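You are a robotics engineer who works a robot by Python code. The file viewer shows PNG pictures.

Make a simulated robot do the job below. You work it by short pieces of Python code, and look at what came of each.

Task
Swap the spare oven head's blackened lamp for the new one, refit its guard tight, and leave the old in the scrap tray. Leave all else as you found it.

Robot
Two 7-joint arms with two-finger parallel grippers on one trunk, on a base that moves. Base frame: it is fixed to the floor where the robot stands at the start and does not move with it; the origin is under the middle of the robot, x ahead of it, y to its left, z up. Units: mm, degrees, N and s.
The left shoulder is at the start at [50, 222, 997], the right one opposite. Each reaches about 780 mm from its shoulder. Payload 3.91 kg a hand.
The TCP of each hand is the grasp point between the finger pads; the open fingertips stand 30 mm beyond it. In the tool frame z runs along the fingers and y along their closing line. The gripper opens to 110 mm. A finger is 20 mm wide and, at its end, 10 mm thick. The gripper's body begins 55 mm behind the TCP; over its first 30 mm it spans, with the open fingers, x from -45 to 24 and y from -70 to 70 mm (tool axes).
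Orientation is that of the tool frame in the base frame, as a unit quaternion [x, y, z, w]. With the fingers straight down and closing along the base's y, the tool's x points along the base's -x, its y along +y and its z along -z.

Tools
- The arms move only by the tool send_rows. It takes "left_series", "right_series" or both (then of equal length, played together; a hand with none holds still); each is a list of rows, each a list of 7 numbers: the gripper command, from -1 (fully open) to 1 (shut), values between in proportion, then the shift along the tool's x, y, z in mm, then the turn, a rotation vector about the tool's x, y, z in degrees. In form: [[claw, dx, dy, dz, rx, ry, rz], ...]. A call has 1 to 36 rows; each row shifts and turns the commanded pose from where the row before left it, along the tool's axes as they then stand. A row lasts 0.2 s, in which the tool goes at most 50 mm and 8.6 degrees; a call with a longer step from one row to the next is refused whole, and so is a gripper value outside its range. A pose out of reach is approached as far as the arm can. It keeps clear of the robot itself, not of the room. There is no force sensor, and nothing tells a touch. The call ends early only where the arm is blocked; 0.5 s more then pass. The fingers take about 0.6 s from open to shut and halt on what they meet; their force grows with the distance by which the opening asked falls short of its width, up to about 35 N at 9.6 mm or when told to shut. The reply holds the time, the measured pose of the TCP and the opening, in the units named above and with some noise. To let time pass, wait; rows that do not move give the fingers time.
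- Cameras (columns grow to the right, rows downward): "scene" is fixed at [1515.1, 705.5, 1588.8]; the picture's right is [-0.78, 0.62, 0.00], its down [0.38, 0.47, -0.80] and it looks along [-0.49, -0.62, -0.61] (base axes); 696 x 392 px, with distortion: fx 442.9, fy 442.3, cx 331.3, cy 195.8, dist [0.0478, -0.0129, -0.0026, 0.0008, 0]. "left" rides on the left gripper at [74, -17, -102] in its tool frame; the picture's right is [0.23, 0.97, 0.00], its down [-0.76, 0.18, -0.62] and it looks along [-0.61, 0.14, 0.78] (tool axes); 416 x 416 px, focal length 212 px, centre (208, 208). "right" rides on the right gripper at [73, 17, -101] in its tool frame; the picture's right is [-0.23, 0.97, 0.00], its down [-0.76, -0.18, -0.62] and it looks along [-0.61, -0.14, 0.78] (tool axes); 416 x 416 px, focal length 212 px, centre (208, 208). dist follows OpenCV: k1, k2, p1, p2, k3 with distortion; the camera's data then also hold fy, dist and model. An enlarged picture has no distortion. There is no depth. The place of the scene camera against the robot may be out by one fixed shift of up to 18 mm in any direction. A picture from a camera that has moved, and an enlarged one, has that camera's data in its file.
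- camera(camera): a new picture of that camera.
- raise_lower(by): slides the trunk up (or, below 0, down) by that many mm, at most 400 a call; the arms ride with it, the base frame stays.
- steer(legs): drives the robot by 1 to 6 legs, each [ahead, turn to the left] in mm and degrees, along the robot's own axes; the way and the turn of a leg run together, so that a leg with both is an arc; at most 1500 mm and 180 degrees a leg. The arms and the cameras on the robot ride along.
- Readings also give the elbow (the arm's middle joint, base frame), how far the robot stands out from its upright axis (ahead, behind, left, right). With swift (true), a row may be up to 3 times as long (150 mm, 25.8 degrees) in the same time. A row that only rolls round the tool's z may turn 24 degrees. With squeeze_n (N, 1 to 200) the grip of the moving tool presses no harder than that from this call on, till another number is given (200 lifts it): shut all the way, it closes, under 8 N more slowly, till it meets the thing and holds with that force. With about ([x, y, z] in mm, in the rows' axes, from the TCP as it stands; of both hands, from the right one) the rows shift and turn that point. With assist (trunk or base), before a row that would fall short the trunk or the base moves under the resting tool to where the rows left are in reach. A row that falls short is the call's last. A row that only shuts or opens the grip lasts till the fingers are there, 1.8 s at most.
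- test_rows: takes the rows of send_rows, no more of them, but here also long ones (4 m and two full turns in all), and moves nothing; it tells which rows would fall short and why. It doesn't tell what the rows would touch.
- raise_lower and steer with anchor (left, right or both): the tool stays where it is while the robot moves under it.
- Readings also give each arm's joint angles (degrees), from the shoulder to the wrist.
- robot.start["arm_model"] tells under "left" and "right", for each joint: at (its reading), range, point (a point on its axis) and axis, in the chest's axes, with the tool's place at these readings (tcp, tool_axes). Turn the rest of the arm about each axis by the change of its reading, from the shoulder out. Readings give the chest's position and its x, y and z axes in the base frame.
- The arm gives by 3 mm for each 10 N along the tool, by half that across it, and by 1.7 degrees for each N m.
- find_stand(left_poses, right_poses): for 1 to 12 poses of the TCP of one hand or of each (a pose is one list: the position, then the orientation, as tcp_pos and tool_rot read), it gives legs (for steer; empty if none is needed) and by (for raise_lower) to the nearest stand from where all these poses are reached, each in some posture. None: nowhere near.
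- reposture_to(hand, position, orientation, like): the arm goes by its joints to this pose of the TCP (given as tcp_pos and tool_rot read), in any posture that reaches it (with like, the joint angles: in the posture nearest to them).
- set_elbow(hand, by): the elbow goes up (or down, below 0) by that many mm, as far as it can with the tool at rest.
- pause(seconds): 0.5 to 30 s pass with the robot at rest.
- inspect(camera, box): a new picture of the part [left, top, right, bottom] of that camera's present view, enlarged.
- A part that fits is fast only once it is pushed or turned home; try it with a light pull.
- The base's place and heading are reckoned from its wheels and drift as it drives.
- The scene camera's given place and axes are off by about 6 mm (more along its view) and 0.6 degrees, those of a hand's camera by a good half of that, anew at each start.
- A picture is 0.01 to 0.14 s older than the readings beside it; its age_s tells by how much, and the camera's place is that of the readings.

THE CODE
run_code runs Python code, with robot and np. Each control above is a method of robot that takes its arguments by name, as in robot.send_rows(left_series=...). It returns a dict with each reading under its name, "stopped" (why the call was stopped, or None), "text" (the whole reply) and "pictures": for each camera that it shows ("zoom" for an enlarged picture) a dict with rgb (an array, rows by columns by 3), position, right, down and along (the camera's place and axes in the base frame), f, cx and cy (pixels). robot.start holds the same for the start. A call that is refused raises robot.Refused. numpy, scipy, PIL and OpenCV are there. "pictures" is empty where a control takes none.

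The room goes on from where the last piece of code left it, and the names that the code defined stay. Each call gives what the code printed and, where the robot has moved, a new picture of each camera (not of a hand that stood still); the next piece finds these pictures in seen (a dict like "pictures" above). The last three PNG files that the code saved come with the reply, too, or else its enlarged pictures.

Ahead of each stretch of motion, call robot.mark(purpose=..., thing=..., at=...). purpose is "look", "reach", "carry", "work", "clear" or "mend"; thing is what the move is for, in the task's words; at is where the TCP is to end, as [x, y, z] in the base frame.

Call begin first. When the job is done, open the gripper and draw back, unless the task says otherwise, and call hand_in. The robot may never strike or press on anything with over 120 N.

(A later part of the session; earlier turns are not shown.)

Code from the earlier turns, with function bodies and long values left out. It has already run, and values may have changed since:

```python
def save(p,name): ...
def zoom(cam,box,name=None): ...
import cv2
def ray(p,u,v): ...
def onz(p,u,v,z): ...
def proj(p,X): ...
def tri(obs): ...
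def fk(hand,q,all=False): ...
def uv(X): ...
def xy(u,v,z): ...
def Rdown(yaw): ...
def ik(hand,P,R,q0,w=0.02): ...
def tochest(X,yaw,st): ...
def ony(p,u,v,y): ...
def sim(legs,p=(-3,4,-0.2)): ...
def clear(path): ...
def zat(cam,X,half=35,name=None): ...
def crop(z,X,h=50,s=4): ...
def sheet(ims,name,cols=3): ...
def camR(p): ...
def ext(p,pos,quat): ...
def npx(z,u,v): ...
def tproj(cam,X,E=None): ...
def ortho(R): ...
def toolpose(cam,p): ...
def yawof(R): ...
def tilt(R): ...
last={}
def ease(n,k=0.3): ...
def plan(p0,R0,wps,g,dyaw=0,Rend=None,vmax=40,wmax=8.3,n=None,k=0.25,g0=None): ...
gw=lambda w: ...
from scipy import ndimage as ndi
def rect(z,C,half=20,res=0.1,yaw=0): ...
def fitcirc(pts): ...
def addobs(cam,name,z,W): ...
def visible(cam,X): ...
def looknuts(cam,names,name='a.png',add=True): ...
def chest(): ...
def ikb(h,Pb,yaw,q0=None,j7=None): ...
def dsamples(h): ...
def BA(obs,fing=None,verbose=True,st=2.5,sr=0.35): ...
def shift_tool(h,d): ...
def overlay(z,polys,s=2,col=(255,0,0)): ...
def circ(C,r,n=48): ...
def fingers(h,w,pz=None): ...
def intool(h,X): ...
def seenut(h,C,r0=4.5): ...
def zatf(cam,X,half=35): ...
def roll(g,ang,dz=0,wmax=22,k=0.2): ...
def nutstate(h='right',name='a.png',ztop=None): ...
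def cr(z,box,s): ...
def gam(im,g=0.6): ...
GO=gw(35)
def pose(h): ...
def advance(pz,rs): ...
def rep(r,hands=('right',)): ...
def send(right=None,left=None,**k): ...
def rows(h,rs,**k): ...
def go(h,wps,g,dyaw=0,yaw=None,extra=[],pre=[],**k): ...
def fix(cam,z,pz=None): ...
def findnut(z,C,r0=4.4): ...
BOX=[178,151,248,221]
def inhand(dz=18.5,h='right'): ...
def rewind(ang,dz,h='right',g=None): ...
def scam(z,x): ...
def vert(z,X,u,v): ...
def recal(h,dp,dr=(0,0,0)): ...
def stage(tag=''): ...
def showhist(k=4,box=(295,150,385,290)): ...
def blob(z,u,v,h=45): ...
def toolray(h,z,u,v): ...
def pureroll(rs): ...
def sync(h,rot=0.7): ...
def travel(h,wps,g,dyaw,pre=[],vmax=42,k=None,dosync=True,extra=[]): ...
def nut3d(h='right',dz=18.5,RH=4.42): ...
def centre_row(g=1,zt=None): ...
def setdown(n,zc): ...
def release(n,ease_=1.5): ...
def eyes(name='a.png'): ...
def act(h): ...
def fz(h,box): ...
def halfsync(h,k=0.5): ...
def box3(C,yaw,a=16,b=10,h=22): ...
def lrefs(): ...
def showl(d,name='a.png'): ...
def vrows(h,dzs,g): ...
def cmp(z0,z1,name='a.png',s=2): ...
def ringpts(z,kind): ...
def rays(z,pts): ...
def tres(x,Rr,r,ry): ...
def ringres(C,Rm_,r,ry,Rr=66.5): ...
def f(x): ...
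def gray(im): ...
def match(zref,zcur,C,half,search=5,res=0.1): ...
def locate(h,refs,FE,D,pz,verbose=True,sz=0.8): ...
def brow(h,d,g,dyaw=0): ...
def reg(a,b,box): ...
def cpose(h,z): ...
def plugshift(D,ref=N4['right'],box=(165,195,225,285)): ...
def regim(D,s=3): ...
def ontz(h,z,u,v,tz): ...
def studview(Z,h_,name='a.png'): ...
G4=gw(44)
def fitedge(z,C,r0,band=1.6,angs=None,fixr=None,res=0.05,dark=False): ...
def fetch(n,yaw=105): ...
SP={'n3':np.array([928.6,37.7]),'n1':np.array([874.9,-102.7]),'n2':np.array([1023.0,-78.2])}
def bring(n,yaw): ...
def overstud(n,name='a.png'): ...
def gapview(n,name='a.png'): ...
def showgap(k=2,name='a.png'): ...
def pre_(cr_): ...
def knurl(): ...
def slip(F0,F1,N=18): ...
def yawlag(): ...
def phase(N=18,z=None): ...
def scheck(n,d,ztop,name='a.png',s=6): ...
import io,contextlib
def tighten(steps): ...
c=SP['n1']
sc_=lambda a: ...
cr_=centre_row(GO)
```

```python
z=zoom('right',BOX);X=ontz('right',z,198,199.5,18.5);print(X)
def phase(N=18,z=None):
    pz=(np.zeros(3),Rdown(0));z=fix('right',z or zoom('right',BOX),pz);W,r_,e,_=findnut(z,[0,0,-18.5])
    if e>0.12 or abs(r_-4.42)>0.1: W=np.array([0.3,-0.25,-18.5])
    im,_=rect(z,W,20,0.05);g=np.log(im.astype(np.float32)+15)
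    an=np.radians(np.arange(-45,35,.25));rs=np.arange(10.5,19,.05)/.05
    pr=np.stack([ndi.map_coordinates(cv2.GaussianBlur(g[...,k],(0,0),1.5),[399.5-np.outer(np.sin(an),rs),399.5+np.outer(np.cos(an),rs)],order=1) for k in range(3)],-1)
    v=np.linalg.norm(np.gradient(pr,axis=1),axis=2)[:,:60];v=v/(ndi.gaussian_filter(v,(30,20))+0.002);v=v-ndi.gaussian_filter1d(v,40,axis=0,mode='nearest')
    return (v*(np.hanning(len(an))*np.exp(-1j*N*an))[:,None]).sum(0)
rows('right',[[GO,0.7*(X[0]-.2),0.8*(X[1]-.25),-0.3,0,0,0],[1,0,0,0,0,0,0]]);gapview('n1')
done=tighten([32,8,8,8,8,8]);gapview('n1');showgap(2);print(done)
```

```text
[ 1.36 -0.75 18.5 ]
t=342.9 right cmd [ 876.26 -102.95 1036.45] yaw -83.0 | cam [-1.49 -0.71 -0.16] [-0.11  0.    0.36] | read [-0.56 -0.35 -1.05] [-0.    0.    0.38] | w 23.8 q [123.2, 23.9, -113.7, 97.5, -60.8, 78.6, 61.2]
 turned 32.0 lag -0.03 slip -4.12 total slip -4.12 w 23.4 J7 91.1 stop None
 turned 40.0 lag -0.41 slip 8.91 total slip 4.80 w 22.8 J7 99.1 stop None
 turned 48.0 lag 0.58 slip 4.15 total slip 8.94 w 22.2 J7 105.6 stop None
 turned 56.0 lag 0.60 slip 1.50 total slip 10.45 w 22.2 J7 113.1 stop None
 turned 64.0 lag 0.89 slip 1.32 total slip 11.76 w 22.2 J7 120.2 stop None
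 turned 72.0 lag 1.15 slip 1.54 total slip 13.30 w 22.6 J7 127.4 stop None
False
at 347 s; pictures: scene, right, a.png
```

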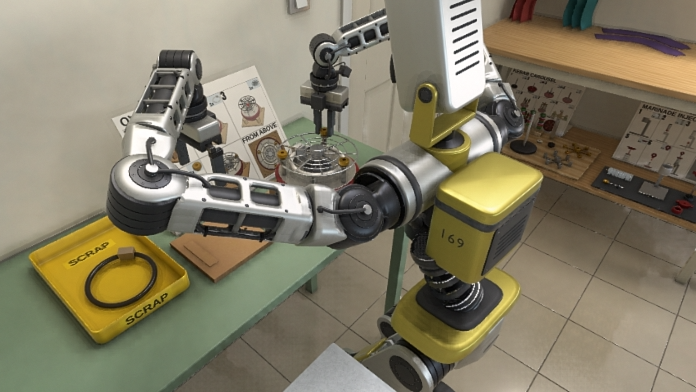

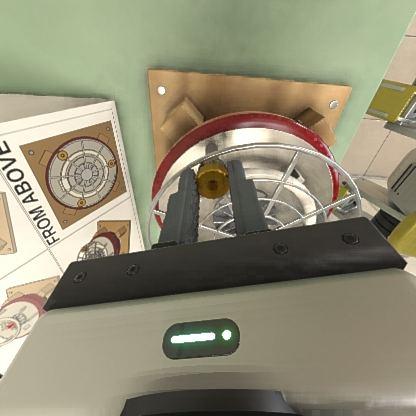

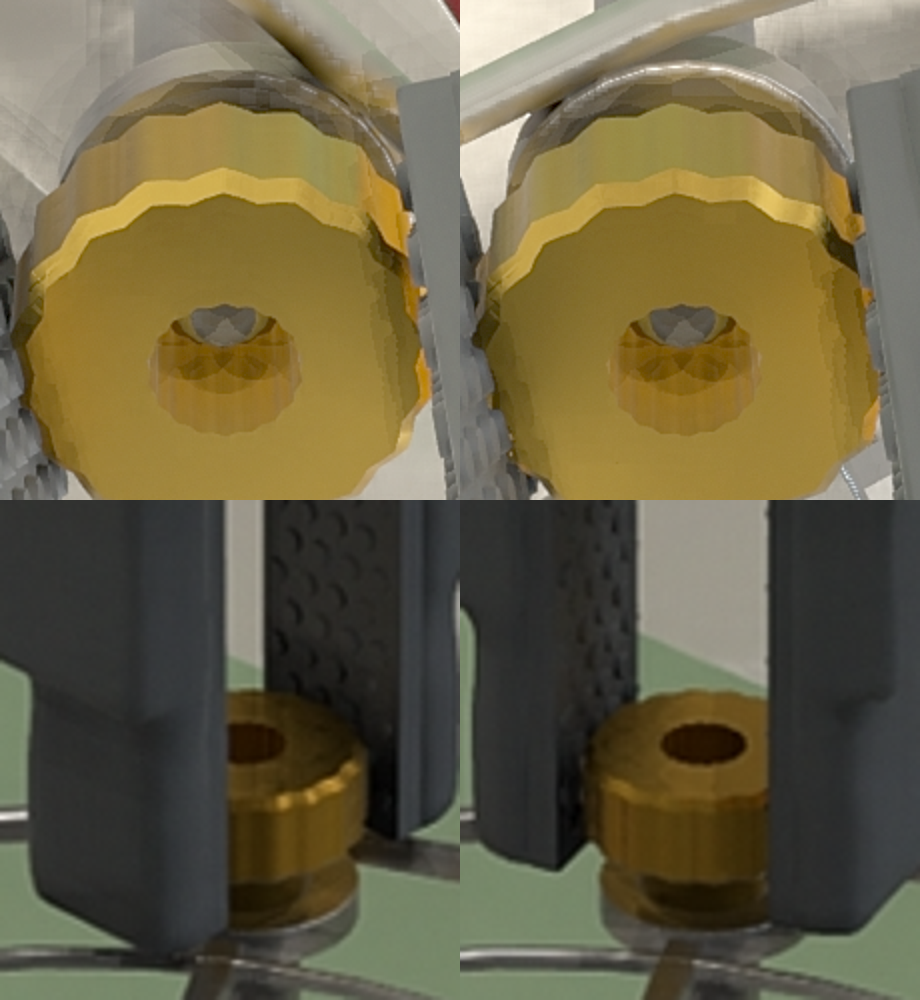

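```python
print(pose('right'), act('right'))
print(SP)
```

```text
(array([ 876.26, -102.95, 1036.45]), array([[-0.91, -0.42,  0.  ],
       [-0.42,  0.91, -0.  ],
       [-0.  ,  0.  , -1.  ]])) (array([ 875.86, -103.1 , 1035.29]), array([[-0.9 , -0.44, -0.  ],
       [-0.44,  0.9 , -0.  ],
       [ 0.  , -0.  , -1.  ]]))
{'n3': array([928.6,  37.7]), 'n1': array([ 874.9, -102.7]), 'n2': array([1023. ,  -78.2])}
at 347 s; pictures: none, as the robot has not moved
```

```python
robot.mark(purpose="work", thing="guard's far right nut: tighten", at=[876.3,-103,1036.5])
print(last["right_joint angles"])
print(tighten([8,8,8,8]))
gapview('n1');showgap(2)
```

```text
[131.3, 19.5, -124.7, 97.4, -52.0, 71.2, 127.4]
 turned 8.0 lag 0.74 slip -1.66 total slip -1.66 w 23.4 J7 135.1 stop None
 turned 16.0 lag 0.68 slip -4.08 total slip -5.74 w 23.9 J7 142.1 stop None
 turned 24.0 lag 0.28 slip 8.60 total slip 2.86 w 23.9 J7 149.7 stop None
 turned 32.0 lag 0.34 slip 7.95 total slip 10.82 w 23.3 J7 156.7 stop None
True
at 349 s; pictures: scene, right, a.png
```

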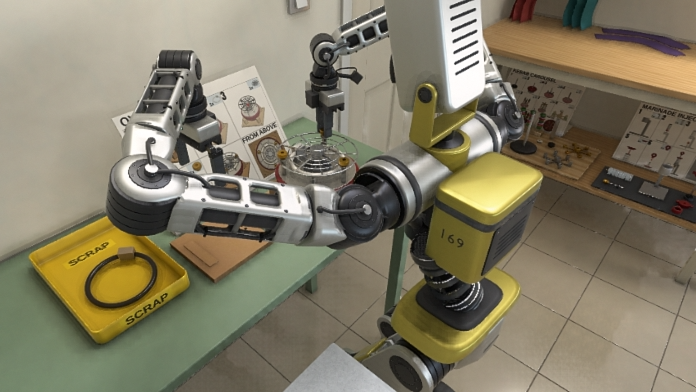

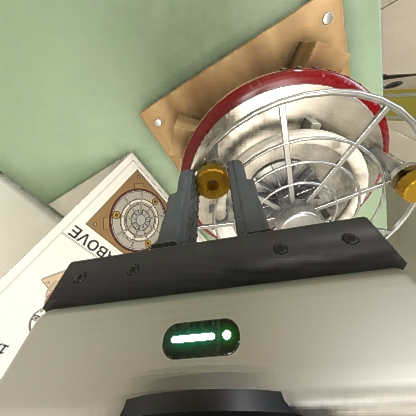

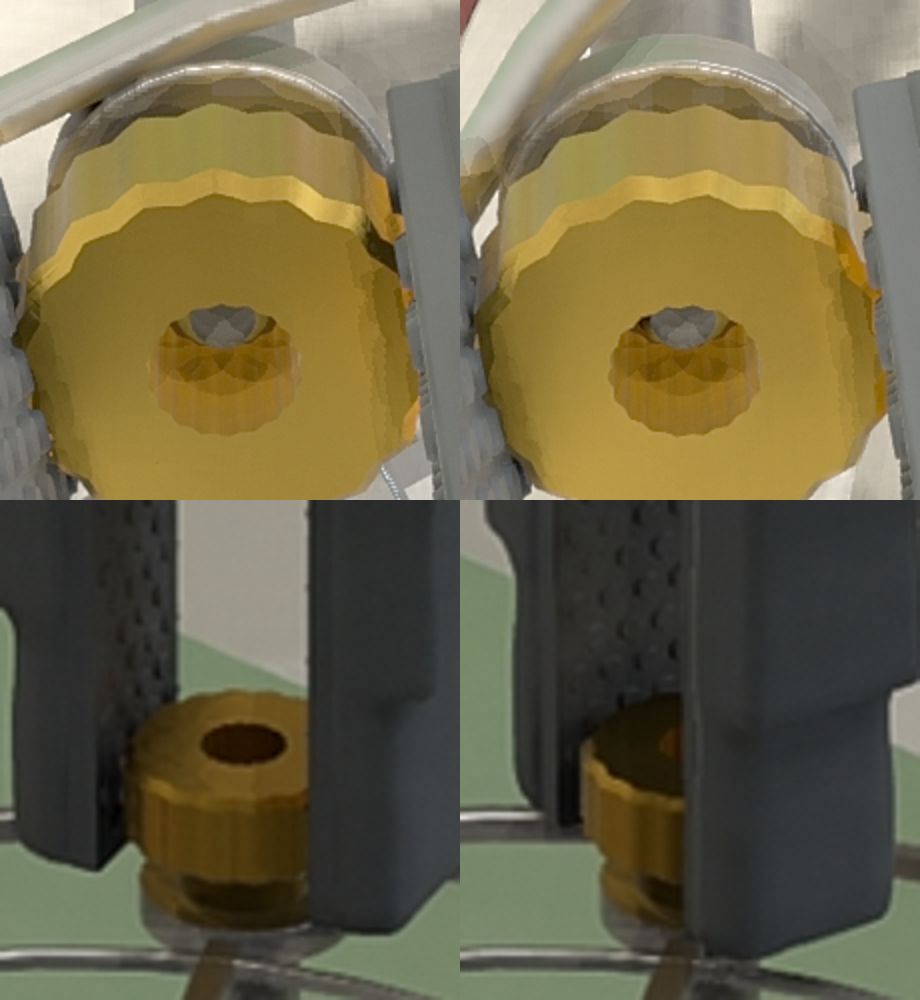

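```python
robot.mark(purpose="clear", thing="guard's far right nut", at=[876,-103,1080])
r=rows('right',[[G4,0,0,0,0,0,0]])
print(last['right_width'], yawof(pose('right')[1]))
p,R=pose('right')
robot.mark(purpose="reach", thing="guard's far left nut", at=[1023,-78.2,1036.5])
y0=yawof(R)
dy=(-130-y0+180)%360-180
print('dyaw',dy)
wps=[[p[0],p[1],1070],[p[0],p[1],1092],[1023,-78.2,1092],[1023,-78.2,1070],[1023,-78.2,1048]]
rs=plan(p,R,wps,GO,dyaw=dy,vmax=34,wmax=8.3)
print(len(rs))
q=(p,R)
for a in rs:
    q=advance(q,[a]);print(np.round(q[0],1),round(yawof(q[1]),1))
print(robot.test_rows(right_series=[[float(x) for x in a] for a in rs])['text'])
```

```text
t=349.6 right cmd [ 876.26 -102.95 1036.45] yaw 173.0 | cam [-1.39 -0.4  -0.3 ] [0.07 0.04 0.26] | read [-1.06 -1.35 -0.45] [ 0.1  -0.24  0.23] | w 44.2 q [135.0, 16.9, -130.0, 97.3, -46.6, 67.7, 156.7]
44.2 172.9999999999999
dyaw 57.000000000000114
10
[ 876.3 -103.  1042.6] 174.5
[ 876.3 -103.  1061. ] 179.0
[ 883.9 -101.7 1087. ] -173.5
[ 913.7  -96.6 1091.1] -166.0
[ 943.9  -91.5 1092. ] -158.5
[ 974.1  -86.4 1091.7] -151.0
[1004.2  -81.4 1089.3] -143.5
[1023.   -78.2 1072.5] -136.0
[1023.   -78.2 1054.1] -131.5
[1023.   -78.2 1048. ] -130.0
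every row is in reach
at 350 s; pictures: scene, right
```

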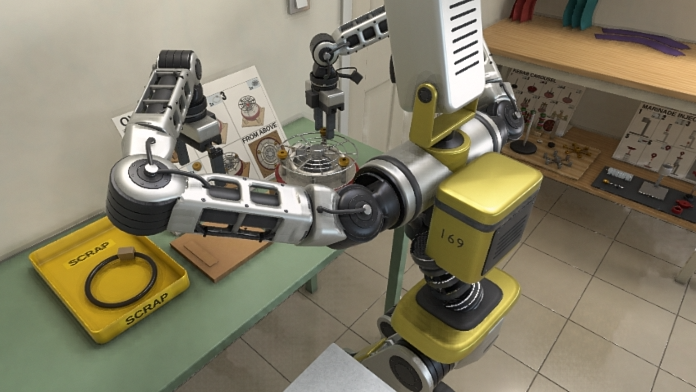

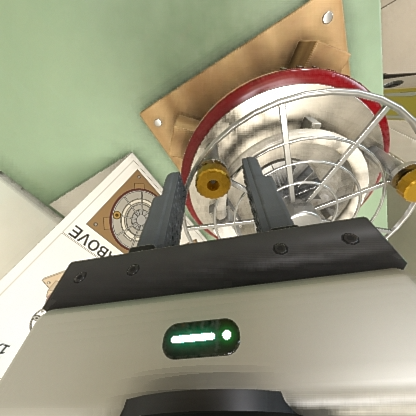

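```python
p,R=pose('right')
wps=[[p[0],p[1],1070],[p[0],p[1],1094],[1023,-78.2,1094],[1023,-78.2,1070],[1023,-78.2,1036.5]]
rs=plan(p,R,wps,GO,dyaw=57,vmax=28,wmax=8.3,k=0.3)
for i in range(3): rs[i][0]=G4
print(len(rs))
r=rows('right',rs)
print(r['stopped'])
try:
    c=centre_row(1);print(c)
except Exception as e: print(e)
gapview('n2');showgap(2)
```

```text
13
t=352.6 right cmd [1023.   -78.2 1036.5] yaw -130.0 | cam [-2.43 -1.1  -2.51] [-0.4   0.03  0.06] | read [-2.   0.6 -1.8] [-0.36 -0.04  0.05] | w 35.3 q [124.1, -3.0, -114.3, 79.5, -50.6, 74.9, 113.7]
None
  nut in tool [-2.3 -2.4 18.5] r 4.499 e 0.05 by size [-0.88 -2.11 16.29]
[1, np.float64(-1.78738433316616), np.float64(-2.5081559651080463), 0, 0, 0, 0]
at 353 s; pictures: scene, right, a.png
```

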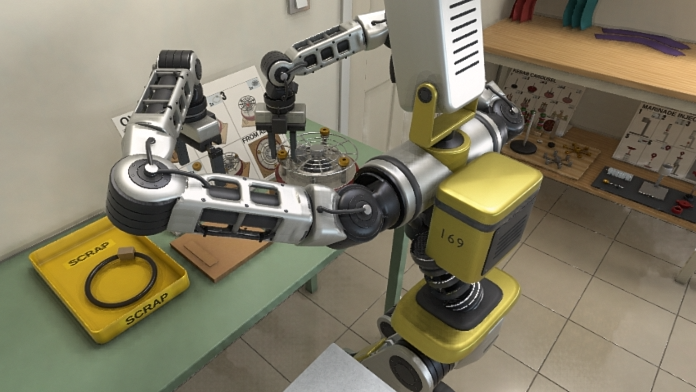

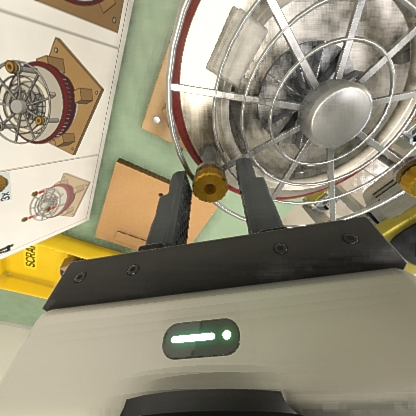

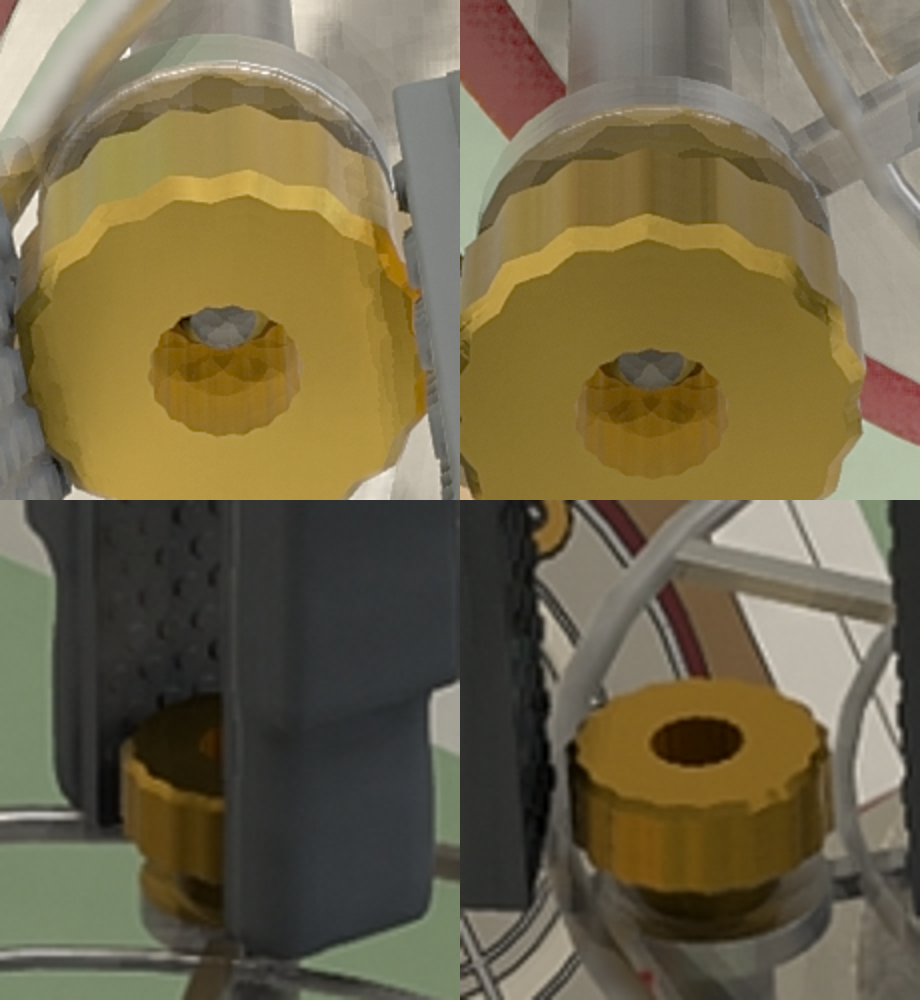

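```python
robot.mark(purpose="work", thing="guard's far left nut: tighten", at=[1023,-78.2,1036.5])
r=rows('right',[[GO,float(c[1]),float(c[2]),-1.0,0,0,0],[1,0,0,0,0,0,0]])
print(last['right_width'])
gapview('n2')
def tighten2(steps):
    F=phase();tot=0
    for a in steps:
        k=int(np.ceil(a/8))
        with contextlib.redirect_stdout(io.StringIO()): r=rows('right',[[1,0,0,0,0,0,a/k]]*k)
        F1=phase();s_=slip(F,F1);F=F1;tot+=a
        print(f' turned {tot:.1f} lag {yawlag():.2f} slip {s_:.2f} w {last["right_width"]} J7 {last["right_joint angles"][6]} stop {r["stopped"]}')
        if yawlag()>2.5 or r['stopped'] or last["right_joint angles"][6]>165:return
tighten2([8,8,8])
gapview('n2');showgap(2)
```

```text
t=353.3 right cmd [1026.07  -78.44 1037.5 ] yaw -130.0 | cam [-2.5  -1.16 -1.12] [-0.52  0.05  0.15] | read [-1.57  0.44 -0.3 ] [-0.46 -0.09  0.05] | w 22.2 q [124.1, -3.5, -114.1, 78.7, -50.4, 75.3, 113.7]
22.2
 turned 8.0 lag 0.94 slip 0.30 w 22.2 J7 120.2 stop None
 turned 16.0 lag 1.20 slip 1.66 w 22.3 J7 127.2 stop None
 turned 24.0 lag 1.07 slip -4.63 w 22.7 J7 134.6 stop None
at 355 s; pictures: scene, right, a.png
```

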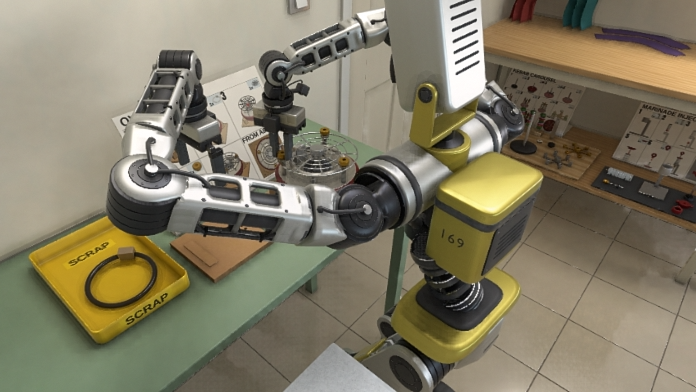

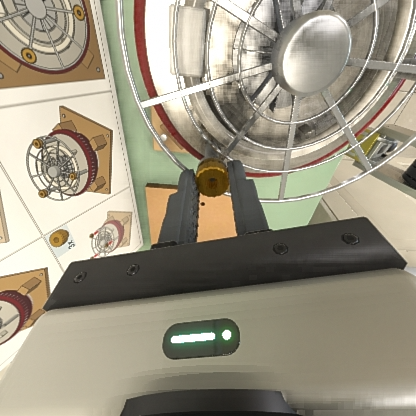

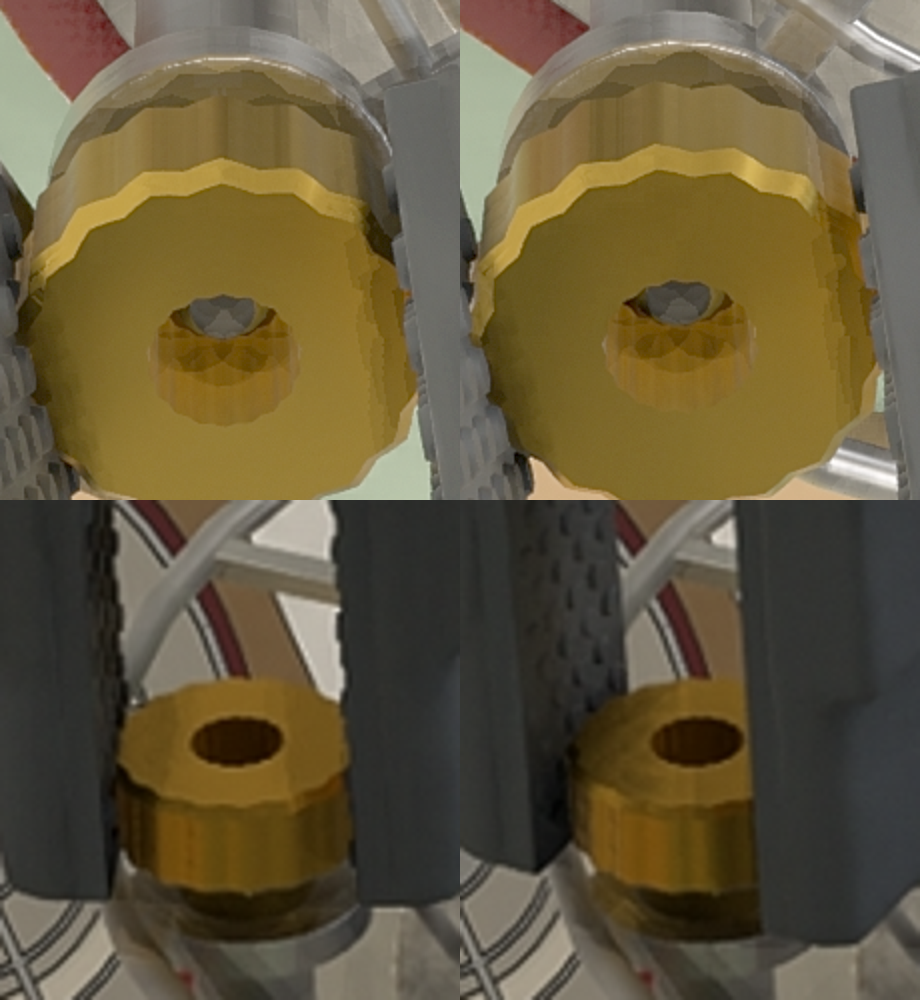

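```python
tighten2([8])
gapview('n2');showgap(2)
```

```text
turned 8.0 lag 0.83 slip 8.41 w 23.7 J7 142.0 stop None
at 355 s; pictures: scene, right, a.png
```

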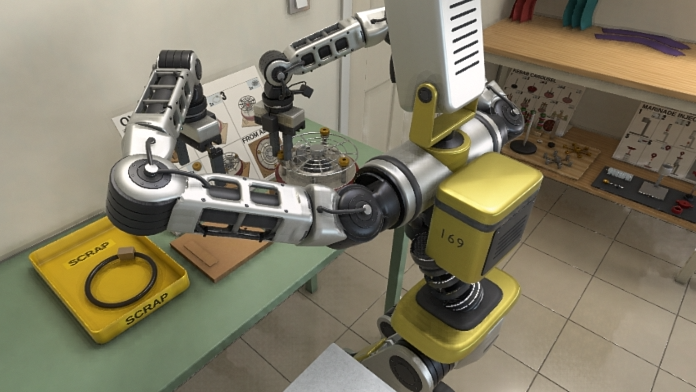

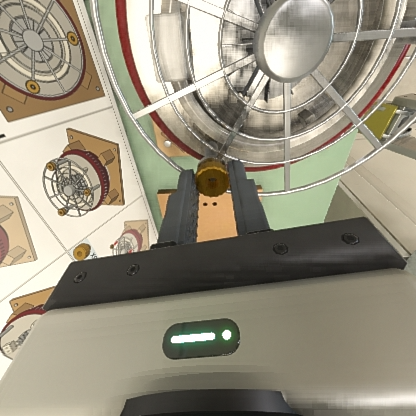

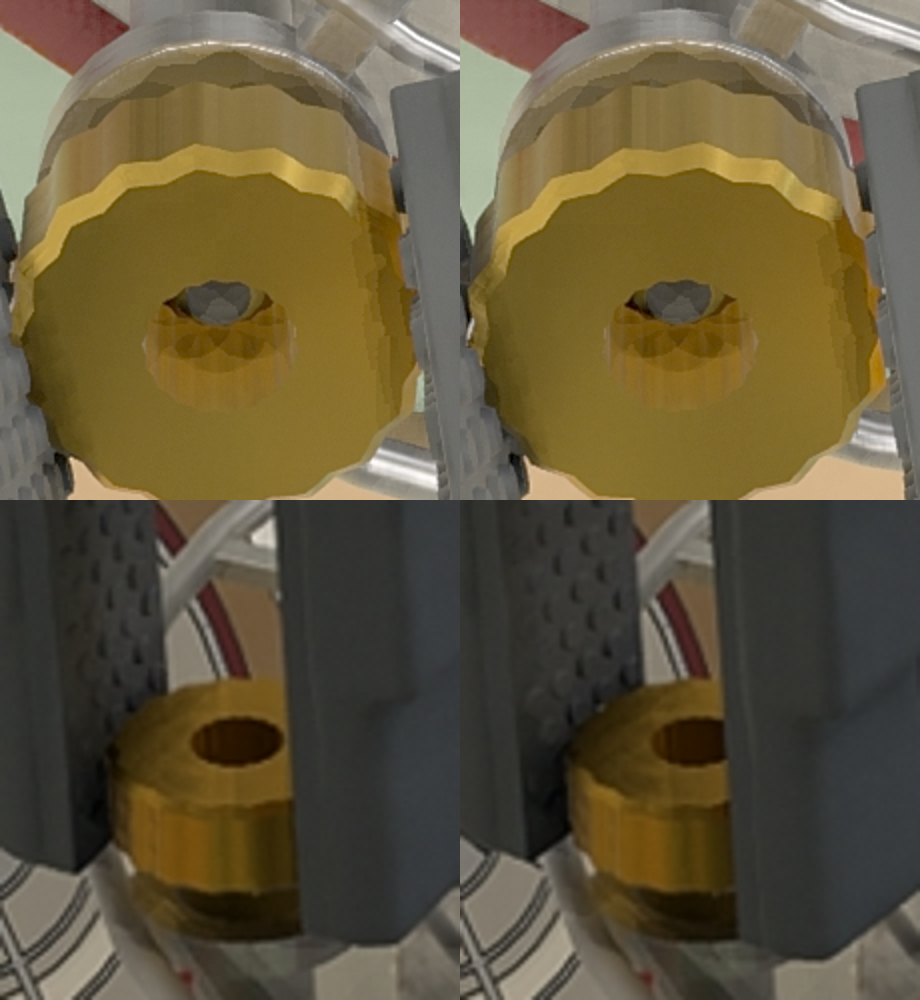

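```python
robot.mark(purpose="clear", thing="guard's far left nut", at=[800,-10,1160])
p,R=pose('right')
wps=[[p[0],p[1],1075],[p[0],p[1],1125],[800,-10,1160]]
rs=plan(p,R,wps,-1,dyaw=65,vmax=38,wmax=8.3,k=0.3)
for i in range(4): rs[i][0]=G4
rs=[[G4,0,0,0,0,0,0]]+rs
q=(p,R)
for a in rs:
    q=advance(q,[a]);print(round(a[0],2),np.round(q[0],1),round(yawof(q[1]),1))
t=robot.test_rows(right_series=[[float(x) for x in a] for a in rs])['text'];print(t)
if t=='every row is in reach':
    r=rows('right',rs);print(r['stopped'])
    zoom('scene',[250,115,385,215],'a.png');zoom('scene',[20,205,290,355],'b.png');zoom('right',[0,0,416,260],'c.png')
```

```text
0.2 [1026.1  -78.4 1037.5] -162.0
0.2 [1026.1  -78.4 1042.6] -160.9
0.2 [1026.1  -78.4 1058.1] -157.7
0.2 [1026.1  -78.4 1083.8] -152.4
0.2 [1015.3  -75.2 1115. ] -144.9
-1.0 [ 982.3  -65.2 1128.2] -137.2
-1.0 [ 947.8  -54.8 1136.5] -129.5
-1.0 [ 912.9  -44.2 1142.5] -121.8
-1.0 [ 877.9  -33.6 1147.9] -114.1
-1.0 [ 843.8  -23.3 1153.2] -106.6
-1.0 [ 819.5  -15.9 1157. ] -101.3
-1.0 [ 804.9  -11.5 1159.2] -98.1
-1.0 [ 800.  -10. 1160.] -97.0
every row is in reach
t=358.8 right cmd [ 800.  -10. 1160.] yaw -97.0 | cam [ 0.36 -1.02 -1.6 ] [-0.29 -0.25 -0.1 ] | read [-2.1 -0.1 -1.7] [-0.26 -0.23 -0.22] | w 109.9 q [139.7, 41.4, -103.7, 111.2, -48.9, 95.9, 78.9]
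None
at 359 s; pictures: scene, right, a.png, b.png, c.png
```

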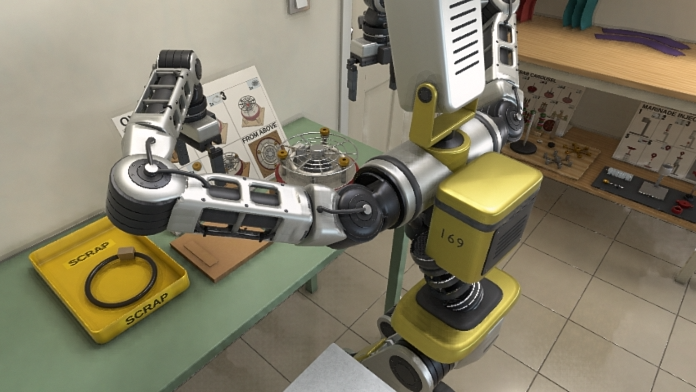

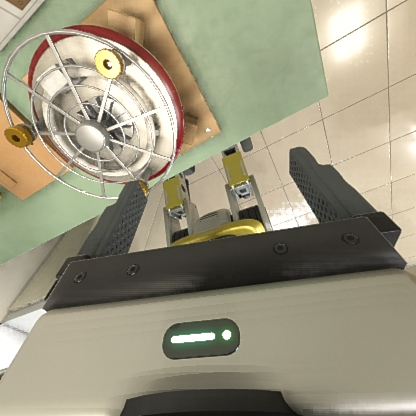

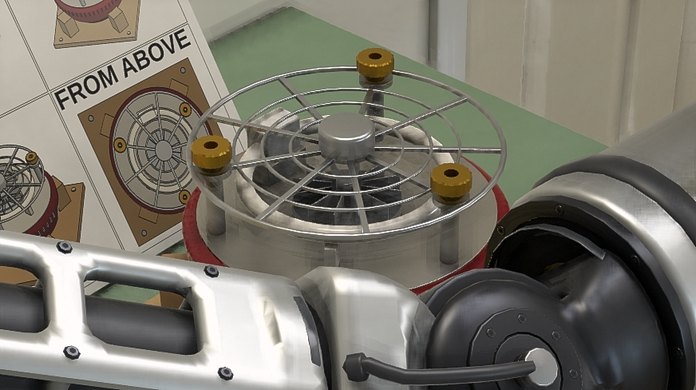

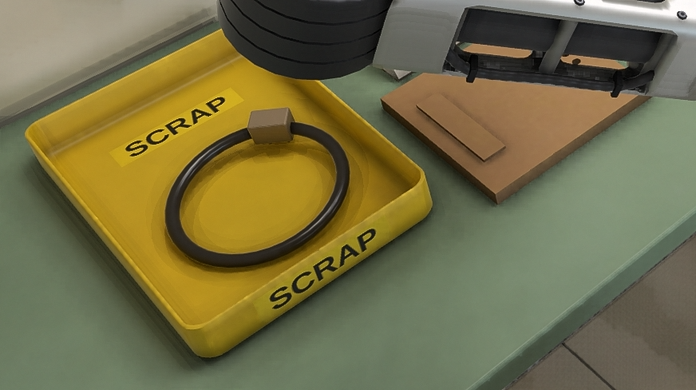

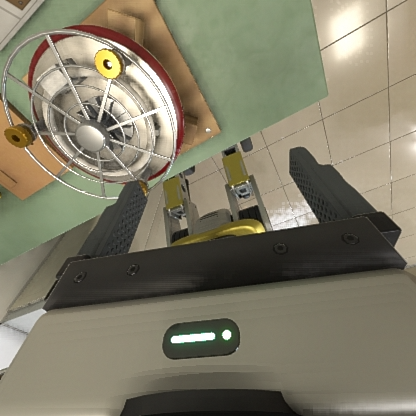

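```python
zoom('right',[0,20,190,210],'a.png');zoom('scene',[272,122,364,174],'b.png')
from PIL import Image
Image.fromarray(robot.camera(camera='left')['pictures']['left']['rgb']).save('c.png')
print(act('left')[0],act('right')[0],last['left_width'] if 'left_width' in last else '',last['right_width'])
```

```text
[1242.23  -38.28 1098.69] [ 799.13  -10.56 1158.35] 110.0 109.9
at 359 s; pictures: a.png, b.png, c.png
```

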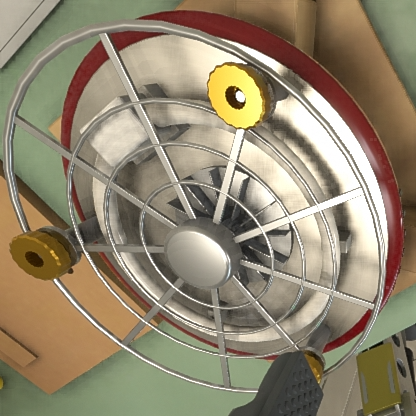

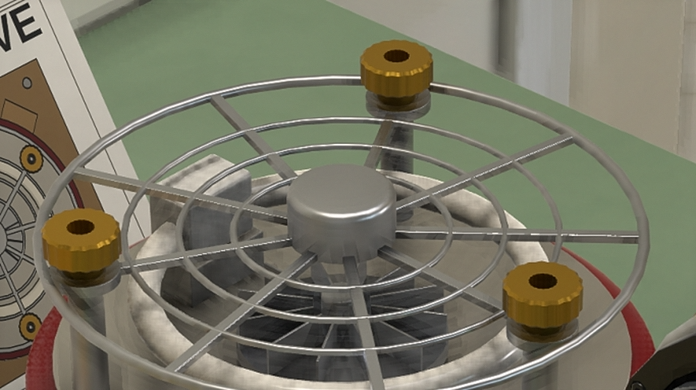

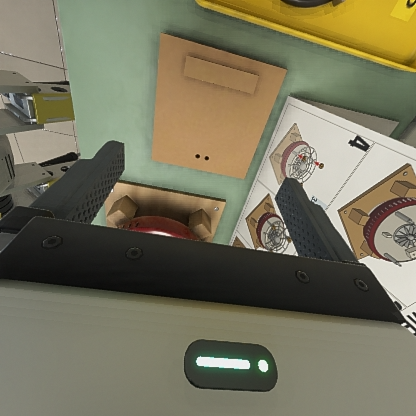

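Request:
hand_in()

```text
Handed in.
```

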